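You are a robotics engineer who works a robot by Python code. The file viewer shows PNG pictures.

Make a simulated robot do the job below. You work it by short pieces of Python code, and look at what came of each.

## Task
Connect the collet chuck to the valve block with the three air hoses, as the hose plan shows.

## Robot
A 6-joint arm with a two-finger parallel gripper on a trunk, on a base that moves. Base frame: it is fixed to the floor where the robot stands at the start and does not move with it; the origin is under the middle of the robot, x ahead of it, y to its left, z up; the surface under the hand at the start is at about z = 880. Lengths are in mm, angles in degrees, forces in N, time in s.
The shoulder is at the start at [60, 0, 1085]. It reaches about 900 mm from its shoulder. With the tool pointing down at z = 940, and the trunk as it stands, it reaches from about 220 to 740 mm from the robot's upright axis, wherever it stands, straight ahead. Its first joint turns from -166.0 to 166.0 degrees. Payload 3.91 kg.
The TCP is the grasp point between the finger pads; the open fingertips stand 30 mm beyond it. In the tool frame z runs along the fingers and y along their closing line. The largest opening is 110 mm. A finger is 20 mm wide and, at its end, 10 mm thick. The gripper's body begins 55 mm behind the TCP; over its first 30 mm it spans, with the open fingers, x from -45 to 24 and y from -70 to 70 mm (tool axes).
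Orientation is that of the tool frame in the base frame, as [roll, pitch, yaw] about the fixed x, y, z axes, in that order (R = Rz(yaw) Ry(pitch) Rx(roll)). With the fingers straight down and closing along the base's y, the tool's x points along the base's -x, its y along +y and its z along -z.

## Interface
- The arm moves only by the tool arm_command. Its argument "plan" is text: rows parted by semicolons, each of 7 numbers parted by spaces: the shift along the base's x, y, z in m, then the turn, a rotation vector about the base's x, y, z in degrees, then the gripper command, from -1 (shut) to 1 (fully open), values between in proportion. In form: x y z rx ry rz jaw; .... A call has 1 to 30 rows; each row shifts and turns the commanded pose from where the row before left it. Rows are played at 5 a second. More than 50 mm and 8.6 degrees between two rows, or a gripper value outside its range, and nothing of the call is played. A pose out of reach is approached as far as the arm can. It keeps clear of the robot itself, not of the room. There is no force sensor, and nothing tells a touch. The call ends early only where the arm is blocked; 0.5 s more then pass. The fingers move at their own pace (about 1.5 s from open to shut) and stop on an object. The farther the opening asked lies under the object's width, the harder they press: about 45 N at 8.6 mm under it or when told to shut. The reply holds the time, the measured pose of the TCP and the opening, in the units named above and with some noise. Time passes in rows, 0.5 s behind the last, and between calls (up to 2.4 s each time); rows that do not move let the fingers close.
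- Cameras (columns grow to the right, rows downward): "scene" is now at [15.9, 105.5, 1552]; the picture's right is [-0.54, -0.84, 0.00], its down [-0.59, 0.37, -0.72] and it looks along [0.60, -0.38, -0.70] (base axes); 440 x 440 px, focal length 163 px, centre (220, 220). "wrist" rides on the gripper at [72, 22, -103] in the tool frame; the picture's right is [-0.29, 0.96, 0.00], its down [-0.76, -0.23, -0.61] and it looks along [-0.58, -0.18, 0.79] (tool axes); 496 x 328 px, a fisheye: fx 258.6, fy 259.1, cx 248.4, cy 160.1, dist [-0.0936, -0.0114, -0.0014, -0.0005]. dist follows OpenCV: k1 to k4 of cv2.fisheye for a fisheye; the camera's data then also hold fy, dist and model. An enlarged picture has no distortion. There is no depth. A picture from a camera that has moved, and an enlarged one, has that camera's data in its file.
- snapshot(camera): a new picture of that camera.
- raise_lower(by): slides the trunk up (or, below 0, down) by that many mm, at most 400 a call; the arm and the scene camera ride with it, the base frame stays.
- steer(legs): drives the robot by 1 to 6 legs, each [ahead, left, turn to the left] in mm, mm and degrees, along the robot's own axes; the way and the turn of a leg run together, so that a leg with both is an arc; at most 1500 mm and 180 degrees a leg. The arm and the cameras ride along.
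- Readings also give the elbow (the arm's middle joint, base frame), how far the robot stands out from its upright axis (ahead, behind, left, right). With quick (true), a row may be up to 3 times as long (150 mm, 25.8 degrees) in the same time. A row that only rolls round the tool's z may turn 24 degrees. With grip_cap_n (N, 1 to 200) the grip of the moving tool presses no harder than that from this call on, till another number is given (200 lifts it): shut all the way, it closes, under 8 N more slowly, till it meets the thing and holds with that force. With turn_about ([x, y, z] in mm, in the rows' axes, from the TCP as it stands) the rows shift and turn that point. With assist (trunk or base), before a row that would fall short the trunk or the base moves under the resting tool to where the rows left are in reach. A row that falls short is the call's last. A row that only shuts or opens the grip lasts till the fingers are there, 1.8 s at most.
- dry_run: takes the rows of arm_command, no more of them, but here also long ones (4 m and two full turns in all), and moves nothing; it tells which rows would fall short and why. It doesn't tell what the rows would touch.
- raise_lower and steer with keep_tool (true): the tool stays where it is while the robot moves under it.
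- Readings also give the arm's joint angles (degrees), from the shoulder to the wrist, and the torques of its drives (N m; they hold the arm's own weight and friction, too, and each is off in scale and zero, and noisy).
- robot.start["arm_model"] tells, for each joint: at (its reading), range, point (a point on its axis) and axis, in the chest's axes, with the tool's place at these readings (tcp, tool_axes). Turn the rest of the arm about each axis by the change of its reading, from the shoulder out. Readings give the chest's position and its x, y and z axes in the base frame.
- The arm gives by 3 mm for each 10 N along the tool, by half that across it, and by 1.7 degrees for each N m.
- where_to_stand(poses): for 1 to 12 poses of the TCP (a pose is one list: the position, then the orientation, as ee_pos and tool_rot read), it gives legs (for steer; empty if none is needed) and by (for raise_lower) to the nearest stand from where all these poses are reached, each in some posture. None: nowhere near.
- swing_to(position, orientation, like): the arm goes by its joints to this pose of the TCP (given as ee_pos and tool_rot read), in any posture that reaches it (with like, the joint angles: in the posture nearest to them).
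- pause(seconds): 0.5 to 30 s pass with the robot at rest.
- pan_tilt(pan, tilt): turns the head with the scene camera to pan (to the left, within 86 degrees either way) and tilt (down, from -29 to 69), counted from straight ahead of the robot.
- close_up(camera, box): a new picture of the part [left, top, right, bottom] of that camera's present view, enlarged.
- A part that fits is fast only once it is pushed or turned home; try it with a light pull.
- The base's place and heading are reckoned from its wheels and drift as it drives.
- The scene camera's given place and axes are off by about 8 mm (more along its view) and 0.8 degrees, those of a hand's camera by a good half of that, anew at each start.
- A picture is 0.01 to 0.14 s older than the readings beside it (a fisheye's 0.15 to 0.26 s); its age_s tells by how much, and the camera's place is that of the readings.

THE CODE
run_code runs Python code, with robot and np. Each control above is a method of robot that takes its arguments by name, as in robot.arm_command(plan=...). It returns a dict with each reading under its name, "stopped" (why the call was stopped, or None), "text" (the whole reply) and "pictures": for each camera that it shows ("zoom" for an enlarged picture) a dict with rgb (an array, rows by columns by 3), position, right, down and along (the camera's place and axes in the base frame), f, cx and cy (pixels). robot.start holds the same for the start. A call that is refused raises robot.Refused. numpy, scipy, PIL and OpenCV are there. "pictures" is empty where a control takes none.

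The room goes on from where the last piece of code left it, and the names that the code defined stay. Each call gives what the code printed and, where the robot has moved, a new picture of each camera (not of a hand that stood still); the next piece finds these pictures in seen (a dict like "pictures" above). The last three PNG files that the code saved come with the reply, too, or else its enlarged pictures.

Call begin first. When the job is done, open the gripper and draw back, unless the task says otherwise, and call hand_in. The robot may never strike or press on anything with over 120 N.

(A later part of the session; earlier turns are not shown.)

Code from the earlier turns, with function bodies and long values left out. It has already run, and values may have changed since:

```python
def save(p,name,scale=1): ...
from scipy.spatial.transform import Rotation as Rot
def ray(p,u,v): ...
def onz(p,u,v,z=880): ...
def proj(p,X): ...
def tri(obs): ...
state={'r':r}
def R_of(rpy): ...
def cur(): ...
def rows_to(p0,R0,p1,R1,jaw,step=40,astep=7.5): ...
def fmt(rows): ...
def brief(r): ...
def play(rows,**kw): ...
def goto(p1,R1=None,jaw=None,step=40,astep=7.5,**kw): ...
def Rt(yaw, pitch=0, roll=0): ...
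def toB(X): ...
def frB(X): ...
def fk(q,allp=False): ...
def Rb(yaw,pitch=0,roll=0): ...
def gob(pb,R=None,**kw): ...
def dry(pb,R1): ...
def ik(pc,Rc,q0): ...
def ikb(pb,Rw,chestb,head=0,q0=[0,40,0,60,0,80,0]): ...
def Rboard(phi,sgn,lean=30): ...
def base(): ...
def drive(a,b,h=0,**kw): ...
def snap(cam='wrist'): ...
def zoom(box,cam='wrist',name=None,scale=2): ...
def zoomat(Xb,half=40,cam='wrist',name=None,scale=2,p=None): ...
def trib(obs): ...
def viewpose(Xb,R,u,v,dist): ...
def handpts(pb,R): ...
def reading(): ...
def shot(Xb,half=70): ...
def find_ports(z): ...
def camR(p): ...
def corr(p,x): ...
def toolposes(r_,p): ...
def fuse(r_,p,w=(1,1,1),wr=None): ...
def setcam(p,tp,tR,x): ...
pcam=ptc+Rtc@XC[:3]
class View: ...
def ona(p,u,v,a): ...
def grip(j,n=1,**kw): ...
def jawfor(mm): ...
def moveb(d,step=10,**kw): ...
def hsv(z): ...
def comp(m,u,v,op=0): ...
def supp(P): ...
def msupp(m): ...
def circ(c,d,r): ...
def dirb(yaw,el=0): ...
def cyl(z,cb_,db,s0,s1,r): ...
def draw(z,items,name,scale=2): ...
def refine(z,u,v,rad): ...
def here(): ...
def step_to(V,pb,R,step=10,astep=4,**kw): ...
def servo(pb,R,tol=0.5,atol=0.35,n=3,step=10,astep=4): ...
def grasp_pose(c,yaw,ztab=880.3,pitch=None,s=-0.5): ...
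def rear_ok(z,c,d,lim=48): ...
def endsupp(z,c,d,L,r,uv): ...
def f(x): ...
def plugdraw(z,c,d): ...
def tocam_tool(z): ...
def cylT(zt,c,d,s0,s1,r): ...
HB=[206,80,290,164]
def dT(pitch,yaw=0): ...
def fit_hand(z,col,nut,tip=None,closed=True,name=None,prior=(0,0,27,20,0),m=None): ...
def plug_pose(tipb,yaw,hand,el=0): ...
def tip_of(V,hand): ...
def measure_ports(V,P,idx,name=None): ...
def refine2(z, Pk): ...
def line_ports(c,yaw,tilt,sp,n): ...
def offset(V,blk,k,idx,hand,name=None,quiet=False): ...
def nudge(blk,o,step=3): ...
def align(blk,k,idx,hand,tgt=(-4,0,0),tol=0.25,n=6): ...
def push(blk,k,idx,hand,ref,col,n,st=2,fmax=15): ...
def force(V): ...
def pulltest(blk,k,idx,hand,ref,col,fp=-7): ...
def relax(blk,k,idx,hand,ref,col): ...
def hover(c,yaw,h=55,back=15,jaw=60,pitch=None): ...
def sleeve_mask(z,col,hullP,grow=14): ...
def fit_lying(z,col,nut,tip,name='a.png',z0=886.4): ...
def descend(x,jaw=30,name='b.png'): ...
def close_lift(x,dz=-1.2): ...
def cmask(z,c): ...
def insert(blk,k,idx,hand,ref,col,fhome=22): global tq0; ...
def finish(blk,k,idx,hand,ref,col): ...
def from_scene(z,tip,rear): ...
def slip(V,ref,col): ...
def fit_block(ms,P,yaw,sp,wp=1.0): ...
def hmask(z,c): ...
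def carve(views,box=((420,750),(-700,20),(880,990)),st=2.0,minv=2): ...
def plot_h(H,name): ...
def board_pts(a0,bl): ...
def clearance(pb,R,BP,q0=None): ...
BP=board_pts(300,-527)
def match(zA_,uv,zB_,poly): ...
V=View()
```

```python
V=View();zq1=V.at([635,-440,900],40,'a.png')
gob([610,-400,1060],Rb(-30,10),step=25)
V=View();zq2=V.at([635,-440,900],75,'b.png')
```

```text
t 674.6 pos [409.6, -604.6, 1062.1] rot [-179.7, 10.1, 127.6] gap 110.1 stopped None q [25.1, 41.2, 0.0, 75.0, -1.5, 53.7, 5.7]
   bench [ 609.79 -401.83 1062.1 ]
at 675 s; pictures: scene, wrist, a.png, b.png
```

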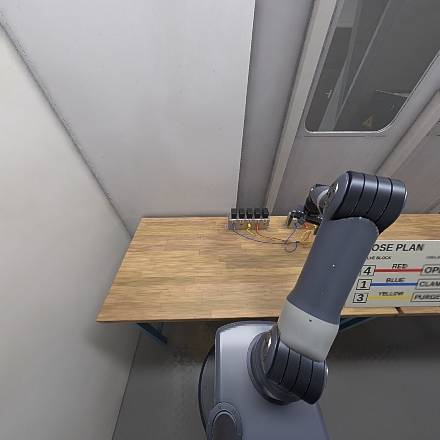

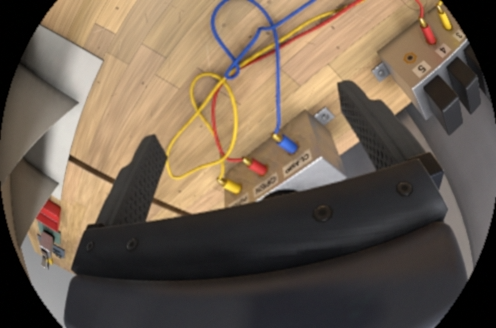

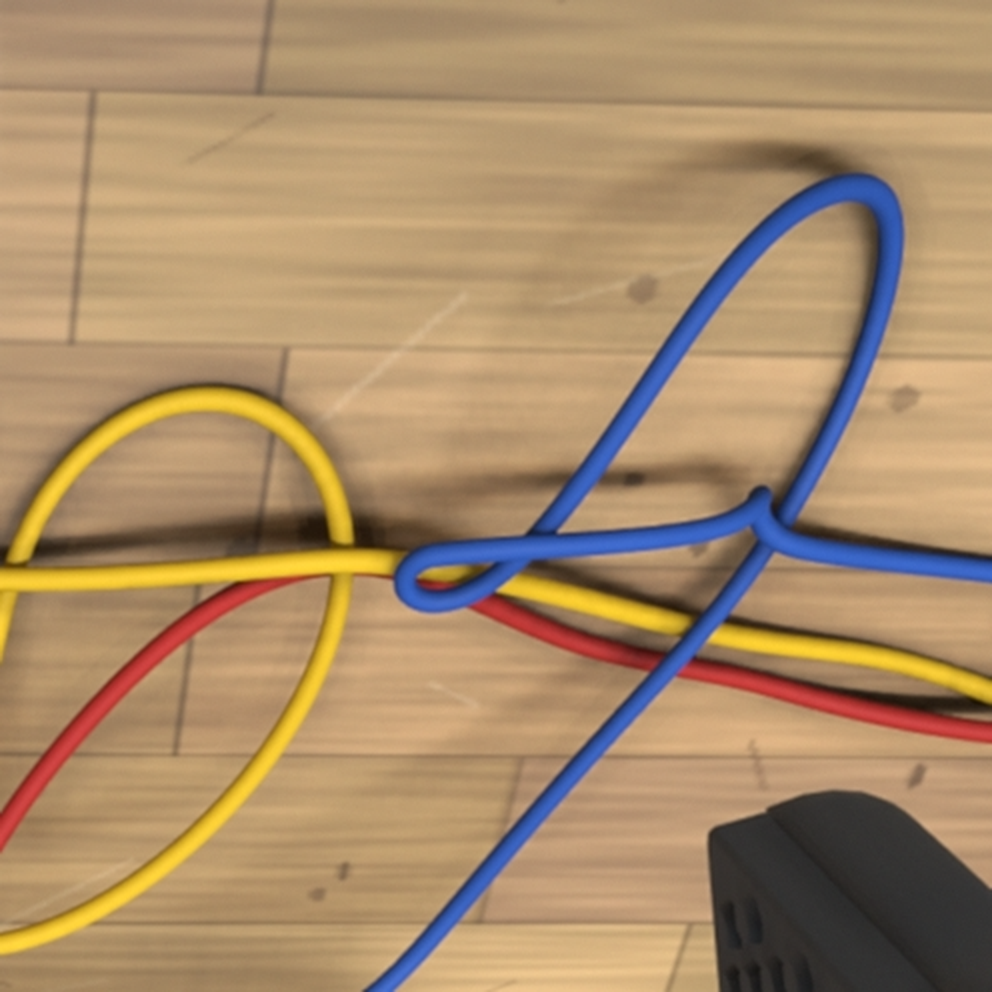

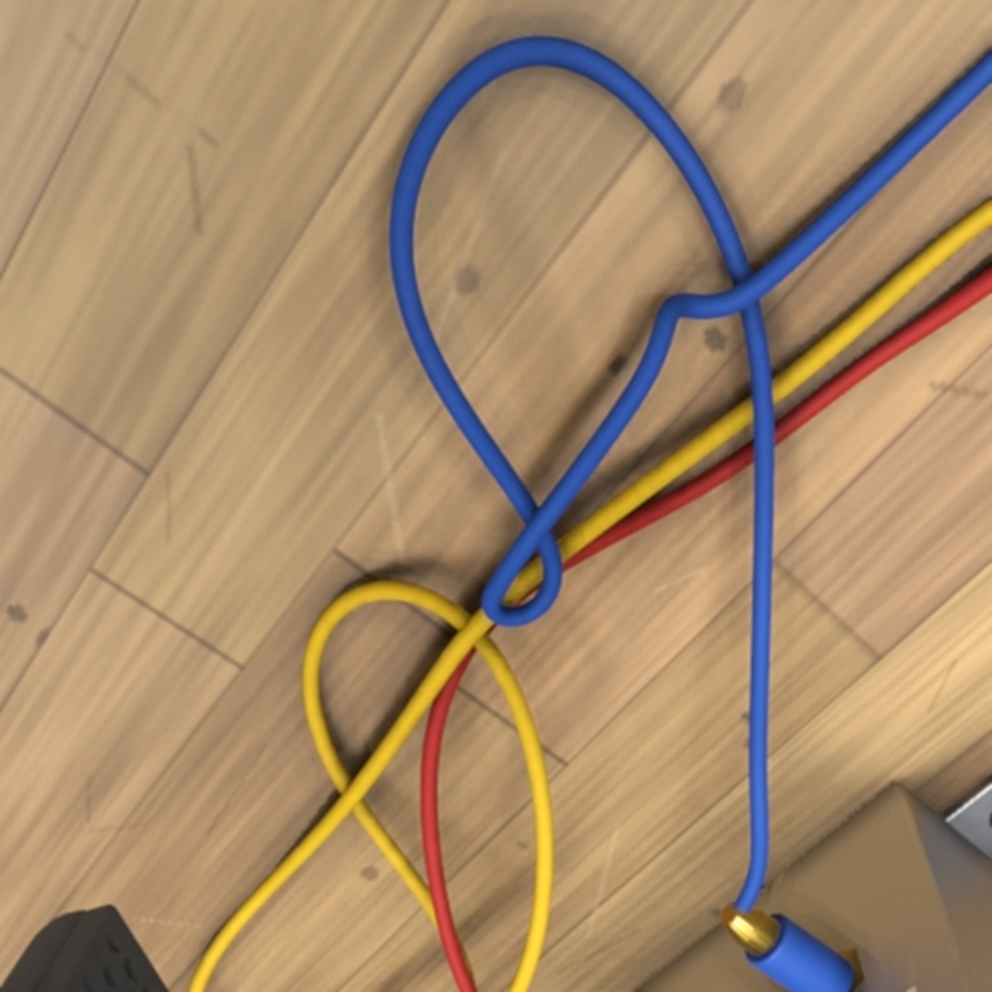

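```python
polyB=[(530,515),(490,455),(440,380),(410,310),(400,230),(415,150),(460,80),(540,50),(620,85),(690,170),(735,260)]
for uv in [(545,530),(600,460),(660,370),(720,285),(790,215),(860,187),(890,240),(850,390)]:
    P=np.array(polyB,float);T=np.linspace(0,len(P)-1,200);pts=np.stack([np.interp(T,np.arange(len(P)),P[:,i]) for i in (0,1)],1)
    R_=[trib([(zq1,uv[0]/2,uv[1]/2),(zq2,u/2,v/2)]) for u,v in pts];e=np.array([r_[1][0] for r_ in R_])
    print(uv,[(pts[i].round(),R_[i][0].round(1)) for i in range(1,199) if e[i]<=e[i-1] and e[i]<e[i+1] and e[i]<1.2])
print(trib([(zq1,403/2,585/2),(zq2,497/2,612/2)]),trib([(zq1,760/2,495/2),(zq2,675/2,305/2)]))
```

```text
(545, 530) []
(600, 460) [(array([494., 461.]), array([ 609.6, -419.7,  912.9])), (array([733., 255.]), array([ 647.1, -379.4,  810.7]))]
(660, 370) [(array([445., 387.]), array([ 594.8, -414.9,  915.1])), (array([692., 174.]), array([ 627.4, -374.1,  815.6]))]
(720, 285) [(array([409., 305.]), array([ 582.7, -408.9,  914.1])), (array([637., 106.]), array([ 607.6, -372.3,  828.1]))]
(790, 215) [(array([406., 200.]), array([ 574. , -398.7,  908.5])), (array([567.,  62.]), array([ 588.7, -373.9,  852.9]))]
(860, 187) [(array([443., 106.]), array([ 571.5, -385.9,  902. ])), (array([487.,  70.]), array([ 574.8, -379.7,  888.8]))]
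(890, 240) [(array([408., 188.]), array([ 571. , -392. ,  930.3])), (array([559.,  58.]), array([ 582.8, -370.7,  887. ]))]
(850, 390) [(array([434., 365.]), array([ 584.2, -401.6,  953.4])), (array([676., 152.]), array([ 606.9, -367.2,  884.3]))]
(array([ 632.89, -445.76,  905.28]), array([1.44, 1.44])) (array([ 620.79, -382.37,  895.58]), array([0.12, 0.12]))
at 675 s; pictures: none, as the robot has not moved
```

```python
for pb,R in [([595,-415,937],Rb(-20,0)),([580,-495,935],Rb(10,0))]: print(clearance(pb,R,BP))
gob([595,-415,990],Rb(-20,0),jaw=jawfor(24),step=15)
V=servo([595,-415,937],Rb(-20,0),tol=2,n=2,step=8)
V.zoom(HB,'c.png',1)
r=grip(jawfor(1.8),2)
gob([580,-455,937],Rb(-5,0),step=6,astep=3)
gob([580,-495,935],Rb(10,0),step=6,astep=3)
V=View();save(V.p,'a.png',2)
zs=zoom([250,195,350,285],'scene','b.png')
```

```text
(array([27., 56.,  0., 72., -0., 52., -7.]), np.float64(0.0), array([266., 121., 111., 166.]))
(array([ 35.,  60.,   0.,  64.,  -0.,  56., -45.]), np.float64(0.0), array([227.,  61.,  62.,  68.]))
t 676.6 pos [391.7, -612.8, 990.9] rot [179.7, -0.1, 137.3] gap 23.6 stopped None q [27.7, 51.1, 0.0, 70.6, 0.4, 58.4, -7.7]
   bench [ 596.39 -416.26  990.9 ]
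servo [ 595.34 -415.39  936.94] err [ 0.34 -0.39 -0.06] 0.45 gap 23.6 q [27.5, 56.4, 0.0, 71.6, 0.4, 51.8, -7.5]
t 681.6 pos [391.1, -610.9, 936.9] rot [179.6, 0.1, 137.3] gap 2.5 stopped None q [27.6, 56.4, 0.0, 71.6, 0.4, 51.9, -7.5]
t 683.7 pos [360.5, -642.6, 936.0] rot [-179.7, -0.1, 152.6] gap 2.5 stopped None q [31.8, 57.2, 0.0, 69.8, -0.4, 52.8, -26.6]
   bench [ 578.97 -455.73  936.  ]
t 685.5 pos [345.2, -678.3, 935.0] rot [179.9, 0.1, 167.5] gap 2.6 stopped None q [35.3, 59.9, 0.0, 64.3, 0.2, 55.7, -45.5]
   bench [ 578.5  -494.57  935.  ]
at 686 s; pictures: scene, wrist, c.png, a.png, b.png
```

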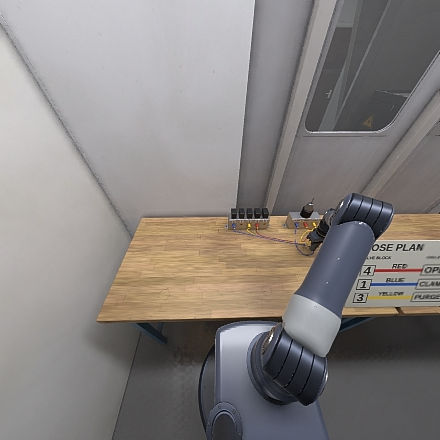

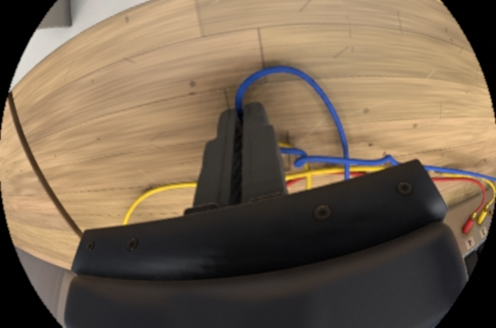

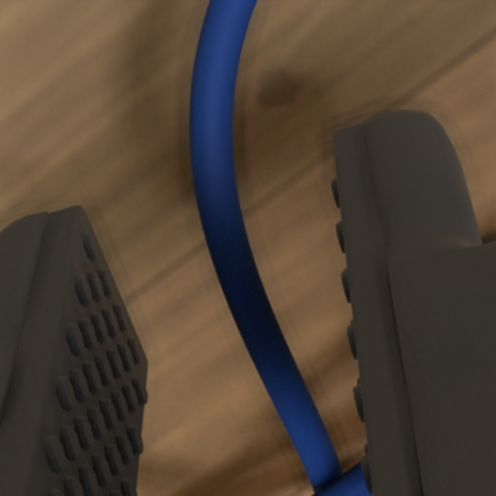

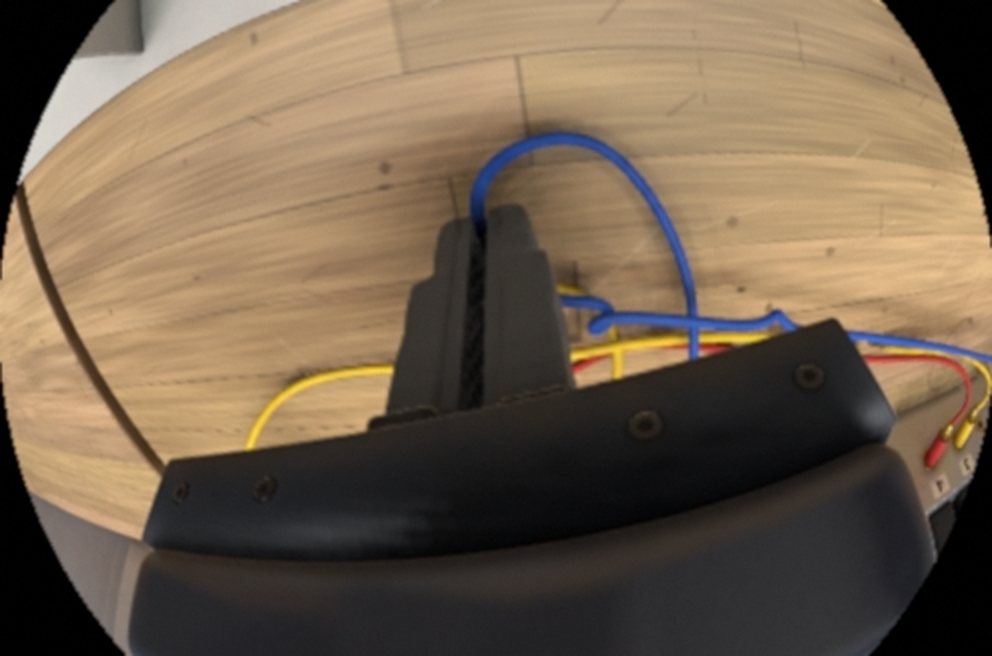

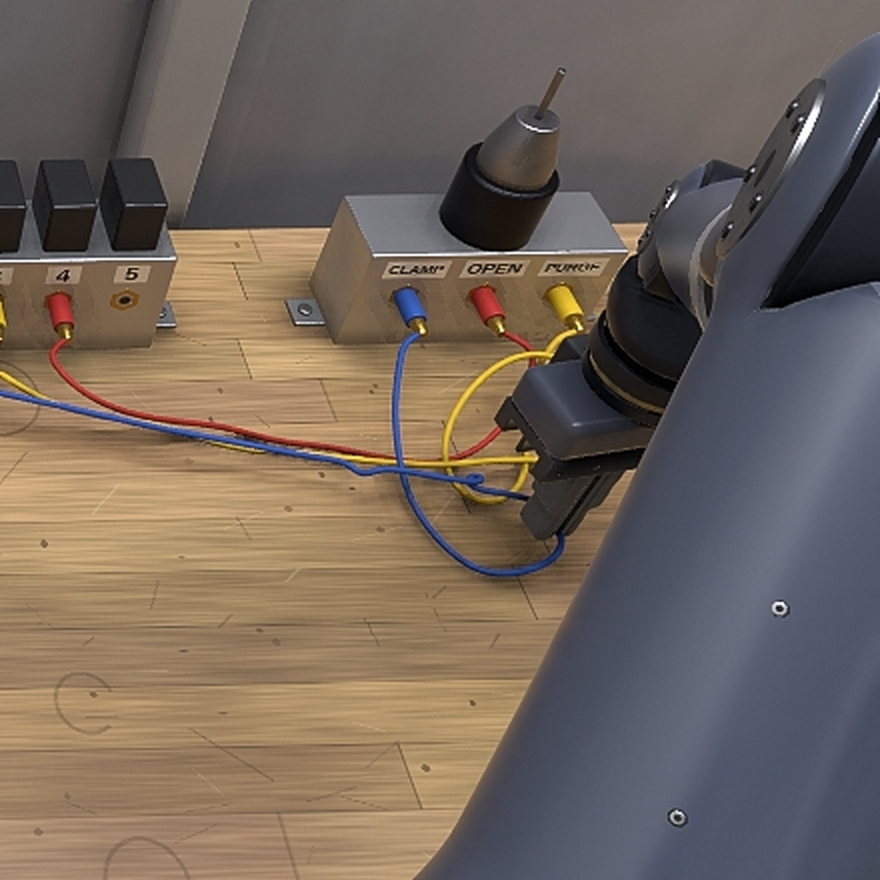

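```python
print(clearance([592,-527,937],Rb(10,0),BP))
for i in range(3):
    r=moveb([4,-10,1],step=4)
    V=View()
    if abs(V.r['joint torques'][0])>2.2:break
zs=zoom([250,195,350,285],'scene','b.png');V.zoom([240,110,400,210],'a.png')
```

```text
(array([ 37.,  64.,   0.,  56.,  -0.,  60., -47.]), np.float64(0.0), array([202.,  53.,  70.,  69.]))
t 686.9 pos [346.1, -688.9, 935.0] rot [179.9, 0.1, 167.4] gap 2.6 stopped None q [35.9, 61.2, 0.0, 61.5, 0.2, 57.3, -45.9]
   bench [ 583.39 -504.01  935.  ] tq [0.49, -22.42, 0.16, -5.93, -0.16, -0.12, -0.02]
t 688.3 pos [345.9, -699.9, 936.4] rot [179.9, 0.1, 167.5] gap 2.6 stopped None q [36.5, 62.3, 0.0, 59.0, 0.2, 58.7, -46.6]
   bench [ 587.41 -514.25  936.4 ] tq [1.07, -22.69, 0.17, -5.96, -0.24, -0.17, -0.04]
t 689.7 pos [348.5, -711.0, 938.5] rot [179.9, 0.1, 167.5] gap 2.6 stopped None q [37.0, 63.5, 0.0, 56.2, 0.2, 60.3, -47.1]
   bench [ 594.06 -523.51  938.5 ] tq [1.52, -23.03, 0.04, -6.17, -0.43, -0.17, 0.0]
at 690 s; pictures: scene, wrist, b.png, a.png
```

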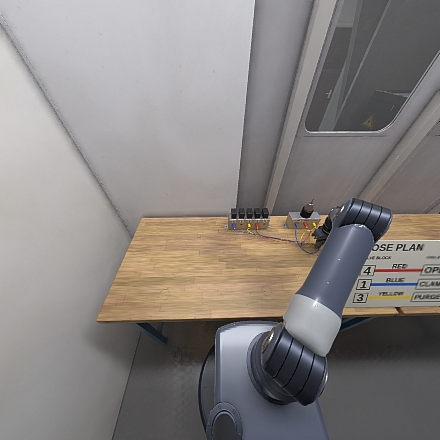

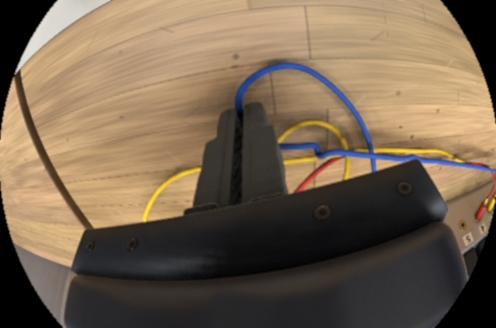

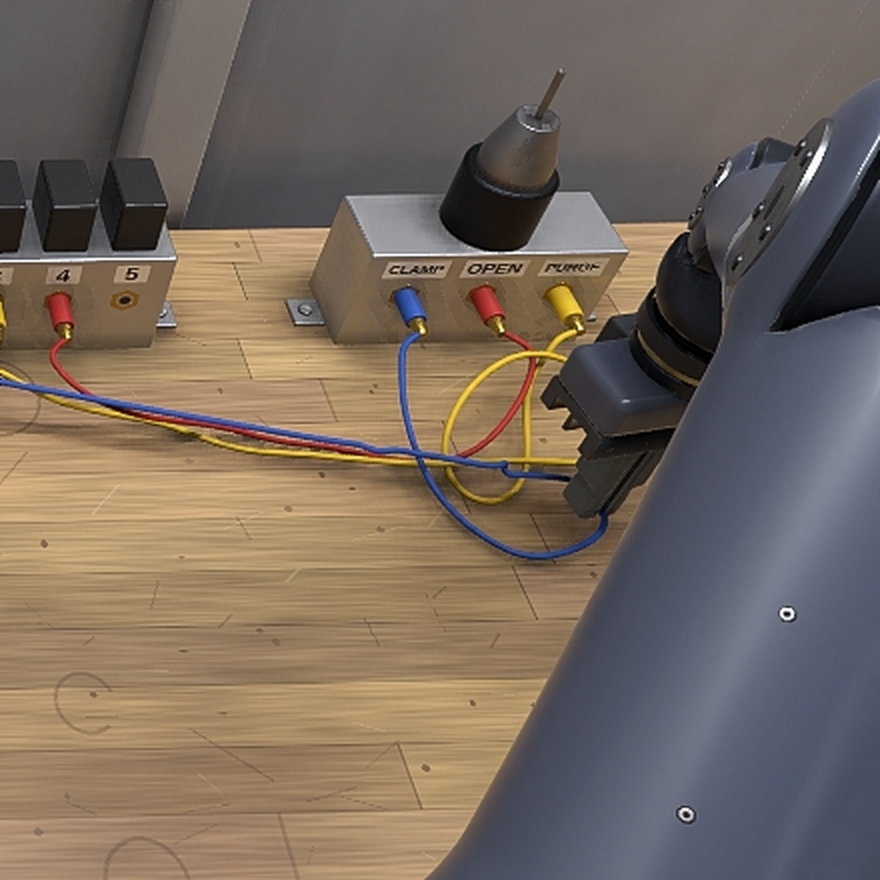

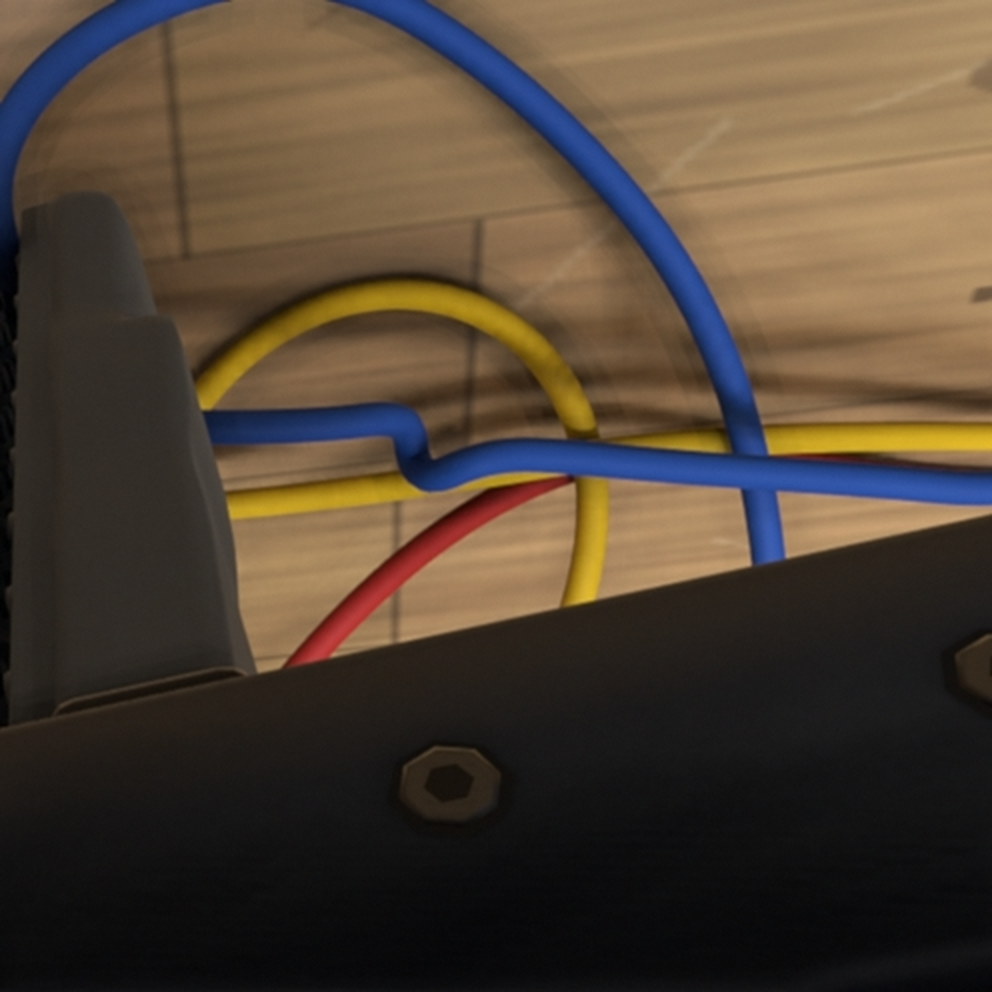

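```python
r=moveb([1,-5,0],step=3)
V=View();V.zoom([240,110,400,210],'c.png',1)
moveb([8,10,-4],step=5)
grip(jawfor(18))
moveb([0,0,70],step=12)
gob([610,-400,1060],Rb(-30,10),step=20,jaw=1)
V=View();V.zoom([130,0,400,200],'a.png')
gob([560,-300,1230],Rb(20,10),step=25)
zs=zoom([190,190,350,300],'scene','b.png')
```

```text
t 691.1 pos [345.1, -715.6, 937.6] rot [179.9, 0.1, 167.5] gap 2.6 stopped None q [37.4, 63.9, 0.0, 55.3, 0.2, 60.8, -47.5]
   bench [ 592.68 -529.06  937.6 ] tq [1.72, -22.65, 0.14, -6.61, -0.47, -0.07, -0.04]
t 692.6 pos [357.4, -710.1, 933.6] rot [179.9, 0.0, 167.4] gap 2.5 stopped None q [36.1, 64.5, 0.0, 54.8, 0.1, 60.6, -46.1]
   bench [ 601.94 -519.28  933.6 ] tq [0.11, -23.1, -0.18, -6.38, 0.02, -0.03, -0.03]
t 693.1 pos [358.1, -709.6, 934.1] rot [179.9, 0.0, 167.4] gap 18.6 stopped None q [36.0, 64.5, 0.0, 54.9, 0.1, 60.7, -46.1]
t 694.9 pos [358.3, -709.3, 1003.9] rot [179.9, 0.0, 167.4] gap 18.6 stopped None q [36.1, 58.1, 0.0, 53.9, 0.1, 68.1, -46.1]
   bench [ 602.46 -518.19 1003.9 ] tq [-0.04, -22.24, -0.18, -6.4, -0.02, 0.05, 0.02]
t 697.1 pos [409.7, -603.7, 1060.9] rot [-179.8, 10.2, 127.7] gap 109.9 stopped None q [25.0, 41.1, 0.0, 75.3, -1.2, 53.5, 5.4]
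   bench [ 609.54 -400.96 1060.9 ]
t 699.9 pos [402.2, -490.2, 1228.0] rot [-180.0, 9.9, 177.1] gap 109.9 stopped None q [19.3, 20.1, 0.0, 76.3, 6.5, 75.8, -40.2]
   bench [ 559.18 -298.97 1228.  ]
at 700 s; pictures: scene, wrist, c.png, a.png, b.png
```

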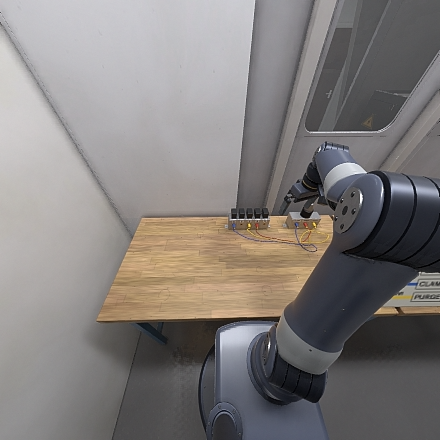

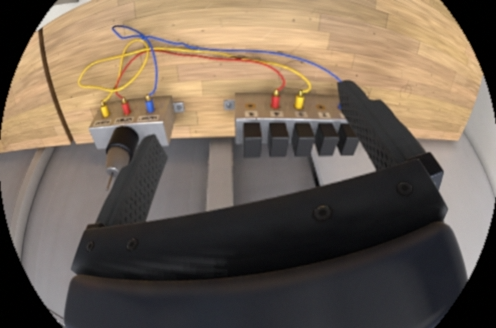

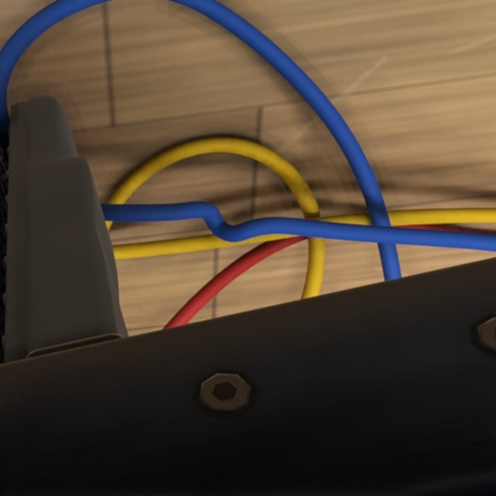

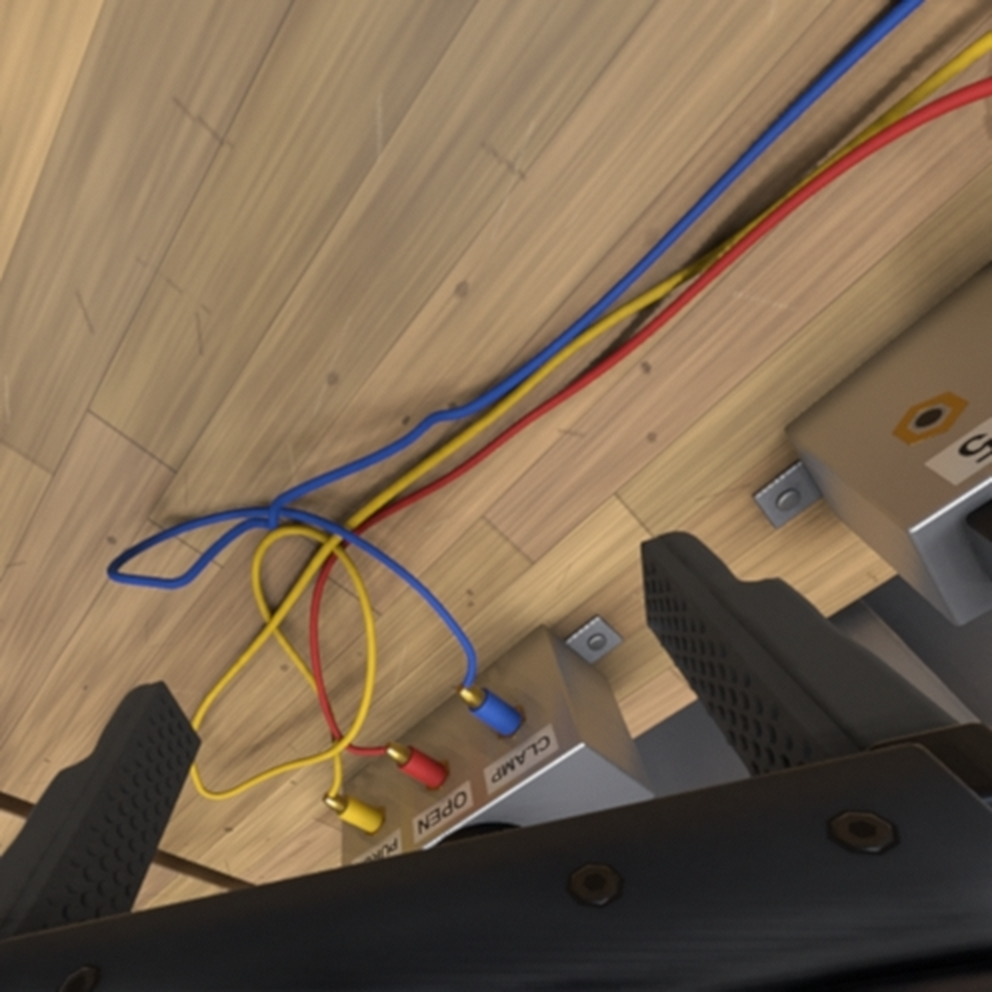

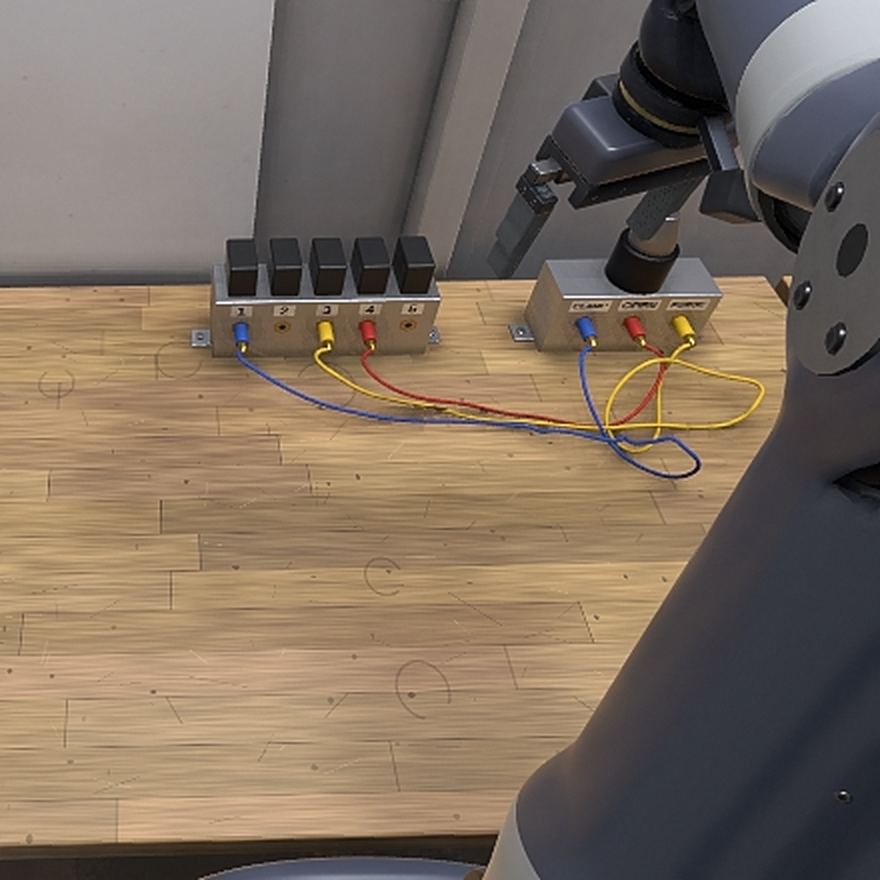

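```python
cb=toB(state['r']['chest position'])
def edge_view(T,name,half=55,dist=280):
    R=Rb(-80,5);pb=viewpose(T,R,248,85,dist);cam=toB(frB(pb)+R.apply(pcam));pb[0]+=(T[0]+12-6)-cam[0]
    H=handpts(pb,R);q,e=ikb(pb,R,cb,q0=[0,55,0,47,-5,76,79]);print(pb,H[:,2].min(),q.round(0),round(e,1));return pb,R
pbv,R=edge_view(np.array([730,-140,930.]),'a.png')
pbc,R=edge_view(np.array([735,-500,930.]),'b.png',dist=345)
gob([680,-100,1150],Rb(-40,5),step=30,jaw=jawfor(60))
gob(pbv,R,step=25)
V=View();V.at([730,-150,930],62,'a.png')
```

```text
[ 727.18 -102.46 1086.32] 1055.5660817476942 [-8. 56.  0. 44. -5. 80. 89.] 0.0
[ 732.18 -434.45 1144.95] 1114.1895718769 [22. 66.  0. 15. -4. 97. 57.] 0.0
t 702.6 pos [589.0, -351.3, 1150.4] rot [179.9, 5.3, 117.4] gap 59.8 stopped None q [-8.5, 41.9, 0.0, 57.1, -4.0, 77.4, 49.3]
   bench [ 678.6   -99.16 1150.4 ]
t 704.3 pos [631.4, -374.9, 1085.9] rot [-179.9, 4.9, 77.7] gap 59.8 stopped None q [-7.7, 55.3, 0.0, 44.6, -5.0, 79.9, 88.4]
   bench [ 726.81 -104.74 1085.9 ]
at 705 s; pictures: scene, wrist, a.png
```

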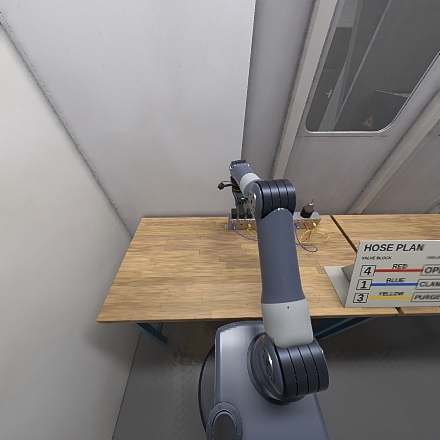

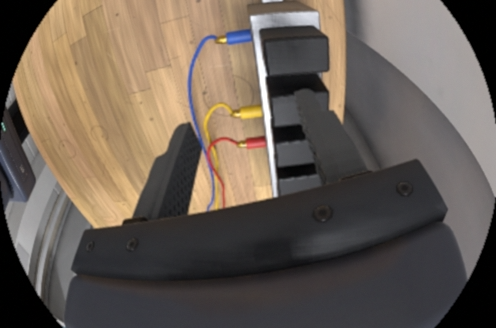

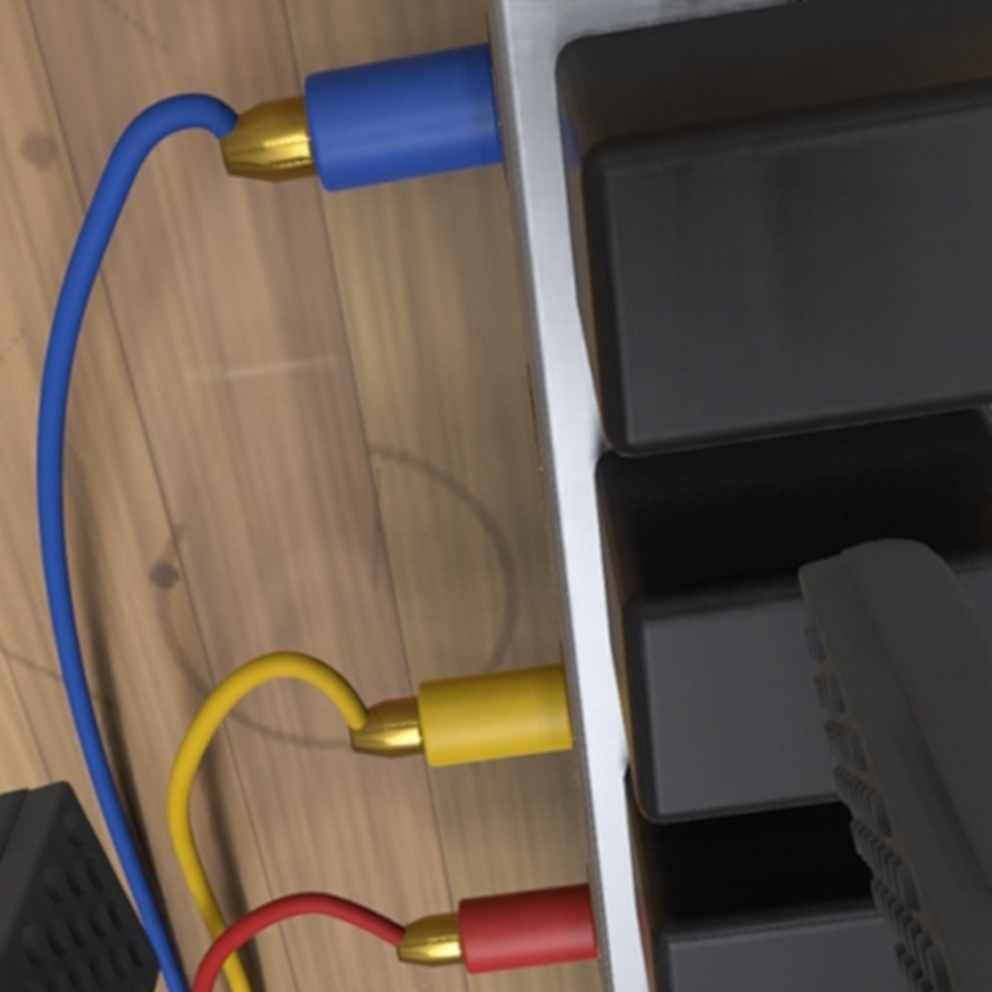

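```python
BP=board_pts(300,-527);print(clearance(pbc,R,BP))
gob([725,-150,1150],R,step=25)
gob(pbc+[0,0,3],R,step=25)
V=View();V.at([735,-508,930],50,'a.png')
```

```text
(array([22., 66.,  0., 14., -4., 97., 57.]), np.float64(0.0), array([235., 226., 234., 325.]))
t 706.1 pos [614.3, -417.8, 1149.7] rot [-179.8, 4.8, 77.4] gap 59.8 stopped None q [-3.3, 51.9, 0.0, 39.7, -4.9, 87.9, 83.6]
   bench [ 727.42 -150.91 1149.7 ]
t 709.6 pos [510.8, -678.5, 1148.3] rot [179.7, 4.9, 77.3] gap 59.8 stopped None q [22.1, 64.6, 0.0, 16.2, -4.0, 96.3, 57.5]
   bench [ 731.57 -431.38 1148.3 ]
at 710 s; pictures: scene, wrist, a.png
```

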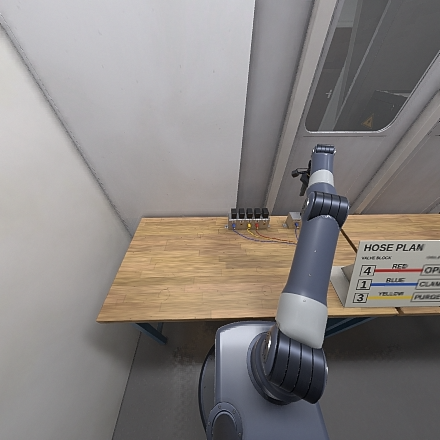

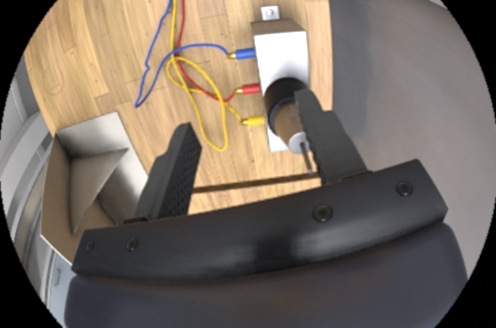

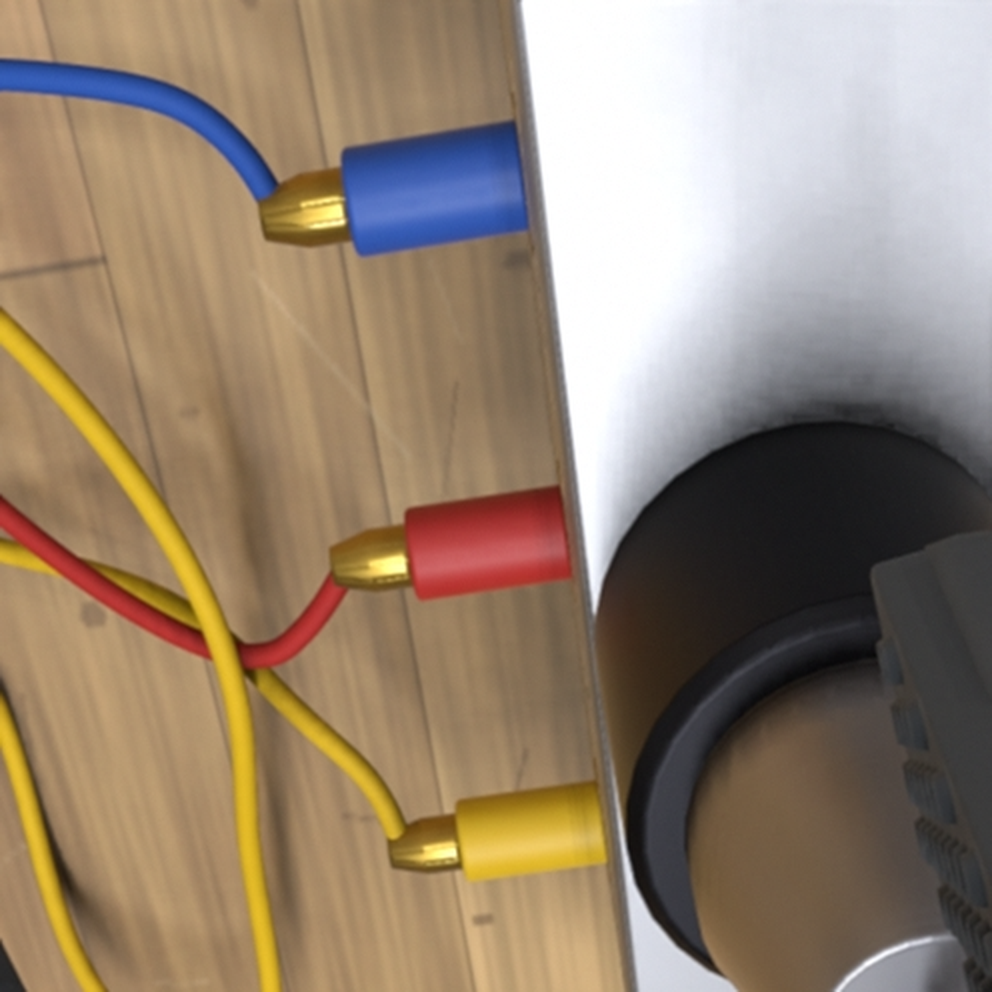

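```python
gob([640,-330,1200],Rb(-30,5),step=30)
gob([480,-300,1260],Rb(20,8),step=30,jaw=1)
drive(-40,-170,0)
drive(-40,-520,0)
gob([400,-720,1260],Rb(20,8),step=30)
V1=View();save(V1.p,'a.png',2)
gob([430,-780,1260],Rb(75,5),step=30)
V2=View();save(V2.p,'b.png',2)
```

```text
t 712.0 pos [465.2, -550.2, 1202.1] rot [-180.0, 5.2, 127.3] gap 59.8 stopped None q [16.9, 36.2, 0.0, 57.5, -1.2, 81.3, 13.3]
   bench [ 640.34 -330.29 1202.1 ]
t 714.6 pos [327.7, -460.6, 1259.7] rot [-179.9, 7.9, 177.8] gap 109.4 stopped None q [23.1, 8.8, 0.0, 84.1, 5.5, 81.3, -44.0]
   bench [ 479.02 -300.13 1259.7 ]
t 716.0 pos [240.6, -422.0, 1260.1] rot [-179.9, 8.0, 177.9] gap 109.4 stopped None q [23.1, 8.7, 0.0, 84.3, 5.5, 81.2, -44.0]
   base [ -33.4  -165.26    0.  ] tcp [ 383.78 -297.8  1260.1 ]
t 718.4 pos [101.0, -750.4, 1258.8] rot [-179.9, 8.0, 178.2] gap 109.4 stopped None q [23.1, 8.7, 0.0, 84.3, 5.5, 81.2, -44.0]
   base [ -37.49 -526.2     0.3 ] tcp [ 380.48 -654.63 1258.8 ]
t 719.6 pos [92.5, -819.7, 1260.2] rot [-180.0, 8.1, 177.7] gap 109.4 stopped None q [30.8, 16.0, 0.0, 75.8, 6.2, 83.1, -51.1]
   bench [ 399.14 -721.91 1260.2 ]
t 722.2 pos [100.5, -884.5, 1259.1] rot [179.8, 5.0, -127.8] gap 109.4 stopped None q [34.1, 28.9, 0.0, 58.4, 4.7, 94.3, -108.1]
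   bench [ 431.33 -778.71 1259.1 ]
at 723 s; pictures: scene, wrist, a.png, b.png
```

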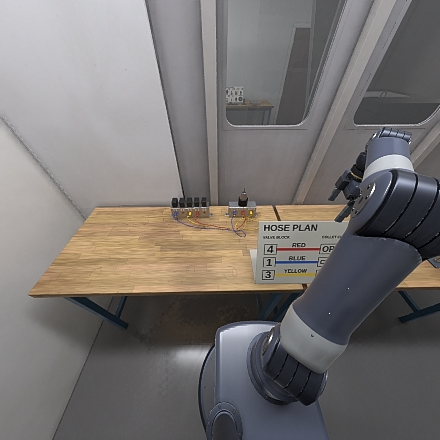

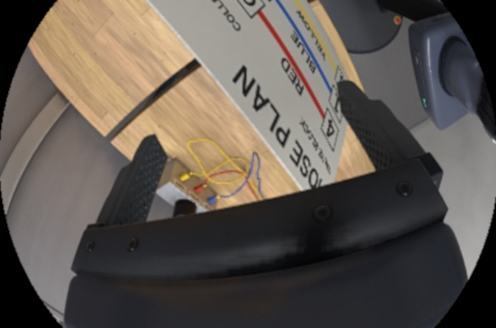

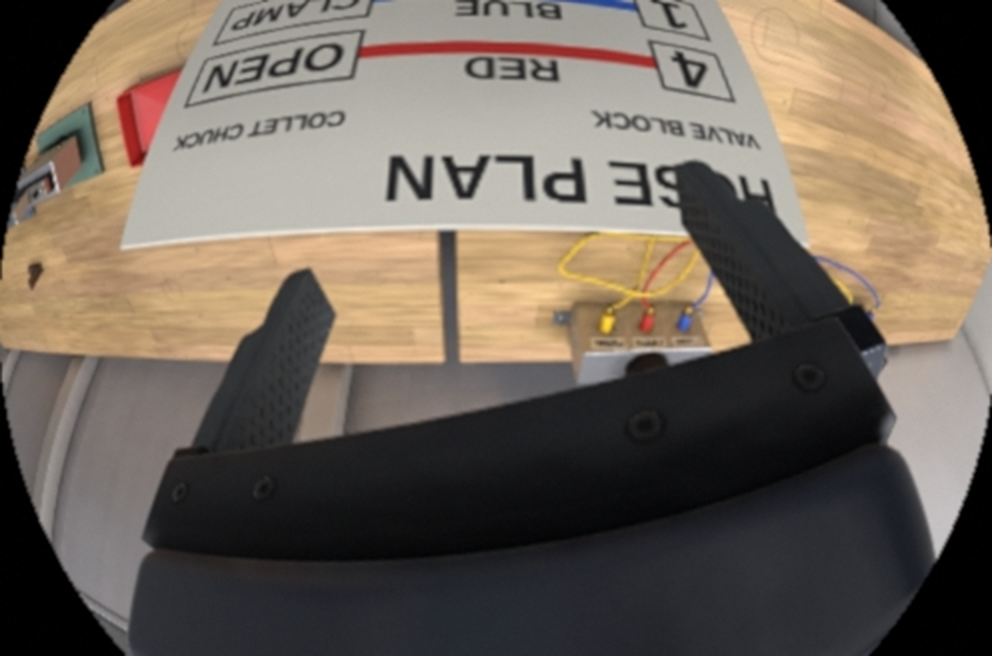

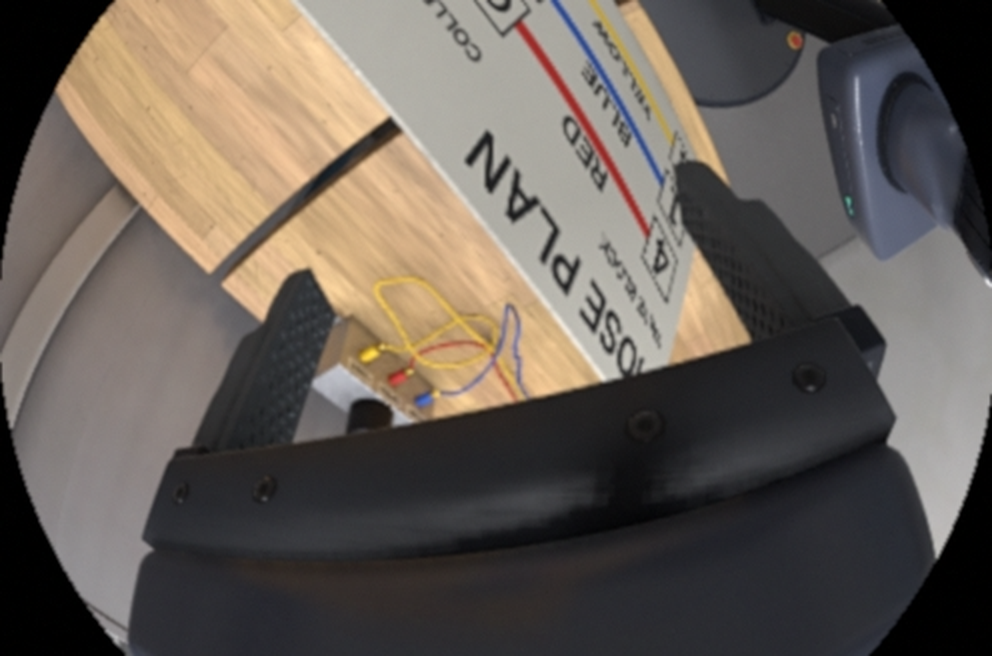

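```python
E=[toB(onz(V1.p,u/2,v/2,1145)) for u,v in [(122,246),(450,227),(808,244)]]+[toB(onz(V2.p,u/2,v/2,1145)) for u,v in [(303,6),(403,128),(563,322)]]
E=np.array(E);print(E)
bc=(E[0,1]+E[2,1])/2;k=np.polyfit(E[3:,1],E[3:,0],1);print(bc,k,np.polyfit(E[:3,1],E[:3,0],1))
ae=np.polyval(k,bc);byaw=-np.degrees(k[0]);print(ae,byaw)
def Rbd(phi,lean=30,yaw=0): return Rot.from_euler('z',yaw,degrees=True)*Rboard(phi,1,lean)
G=np.array([ae-12.2,bc,1124.])
for pb,R in [(G+[10,0,110],Rbd(0,8,byaw)),(G+[14,0,45],Rbd(0,20,byaw)),(G+[2,0,4],Rbd(0,30,byaw))]:
    r=gob(pb,R,step=20,astep=6)
    if r['stopped']:break
V=View();save(V.p,'a.png',2)
print(V.tb,proj(V.p,[frB([np.polyval(k,b),b,1145]) for b in (bc-60,bc-30,bc)])*2)
```

```text
[[ 459.14 -941.56 1145.  ]
 [ 457.51 -736.   1145.  ]
 [ 453.73 -526.58 1145.  ]
 [ 460.12 -876.16 1145.  ]
 [ 461.11 -799.98 1145.  ]
 [ 457.45 -661.5  1145.  ]]
-734.072916337821 [ -0.01 448.56] [ -0.01 447.19]
458.9228298794866 0.8089608567773556
t 724.4 pos [140.0, -853.1, 1233.1] rot [171.9, -0.2, -111.6] gap 109.4 stopped None q [24.5, 32.6, 0.0, 57.9, -3.6, 96.7, -115.2]
   bench [ 455.81 -734.59 1233.1 ]
t 725.6 pos [146.2, -853.3, 1169.0] rot [159.9, -0.1, -111.6] gap 109.4 stopped None q [22.3, 41.6, 0.0, 56.1, -7.8, 100.8, -113.0]
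   bench [ 461.61 -732.4  1169.  ]
t 726.7 pos [132.9, -849.1, 1128.7] rot [150.2, 0.1, -111.5] gap 109.4 stopped None q [21.8, 47.0, 0.0, 56.8, -11.0, 103.8, -112.3]
   bench [ 447.72 -733.61 1128.7 ]
[ 448.08 -733.48 1128.31] [[365.54  77.77]
 [429.55 233.13]
 [483.05 357.83]]
at 727 s; pictures: scene, wrist, a.png
```

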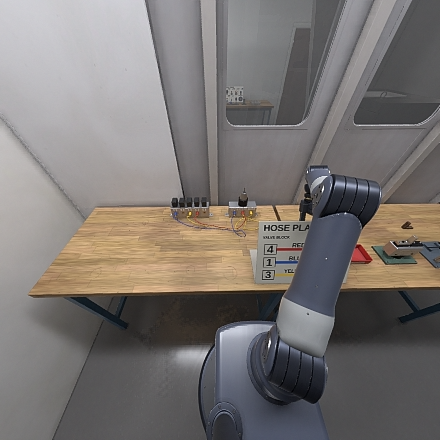

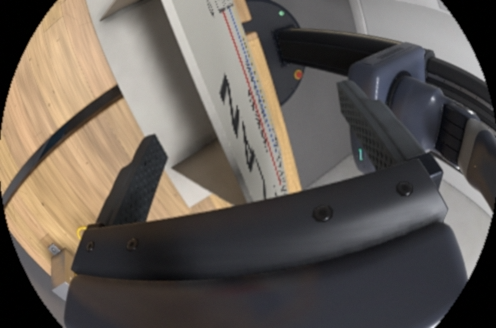

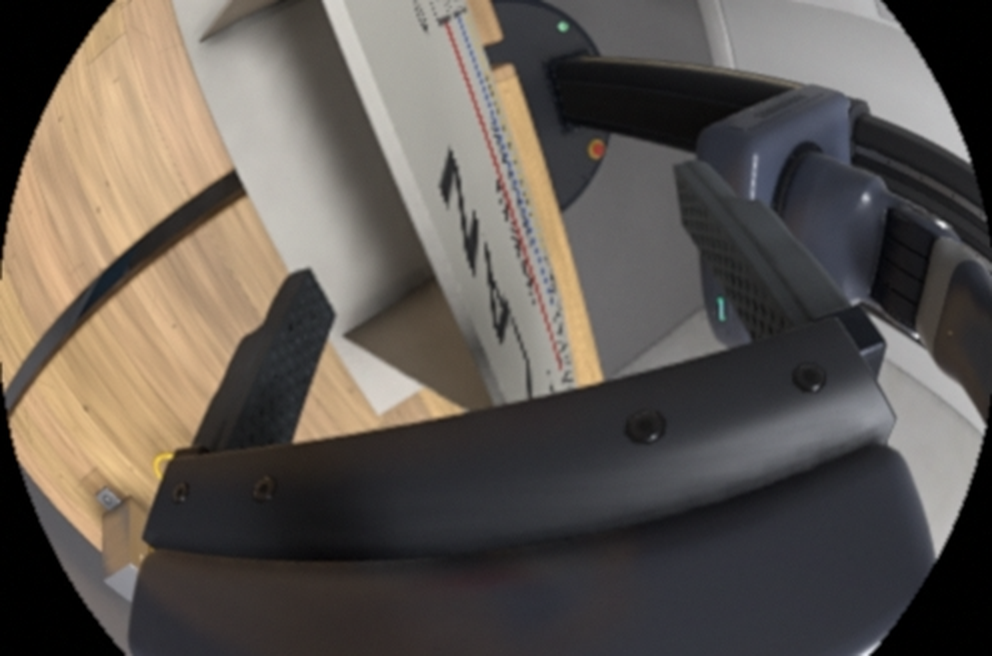

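```python
print(base(), toB(state['r']['ee_pos']), state['r']['tool_rot'], G, byaw)
print({k:v for k,v in state['r'].items() if k not in('pictures','text')})
v=View(); save(v.p,'w.png',2)
s=snap('scene'); save(s,'s.png',2)
```

```text
[ -37.49 -526.2     0.3 ] [ 447.9  -733.53 1129.  ] [150.3, 0.1, -111.6] [ 446.72 -734.07 1124.  ] 0.8089608567773556
{'stopped': None, 'clock': 727.2, 'ee_pos': [133.1, -849.1, 1129.0], 'tool_rot': [150.3, 0.1, -111.6], 'finger_gap': 109.4, 'joint angles': [21.8, 47.0, 0.0, 56.8, -11.0, 103.8, -112.3], 'joint torques': [0.32, -20.21, 0.13, -6.6, -0.25, 0.58, -0.02], 'elbow': [-4.3, -666.9, 1416.0], 'trunk travel left (down, up)': [-586.0, 4.0], 'robot x, y, heading': [-236.0, -471.8, -22.2], 'stands out': [649.0, 296.0, 296.0, 309.0], 'chest position': [-234.6, -472.8, 1145.4], 'chest axes': [[0.9266, -0.376, -0.001], [0.376, 0.9266, 0.0001], [0.0009, -0.0004, 1.0]], 'head pan, tilt': [0.0, 45.0]}
at 728 s; pictures: scene, wrist, w.png, s.png
```

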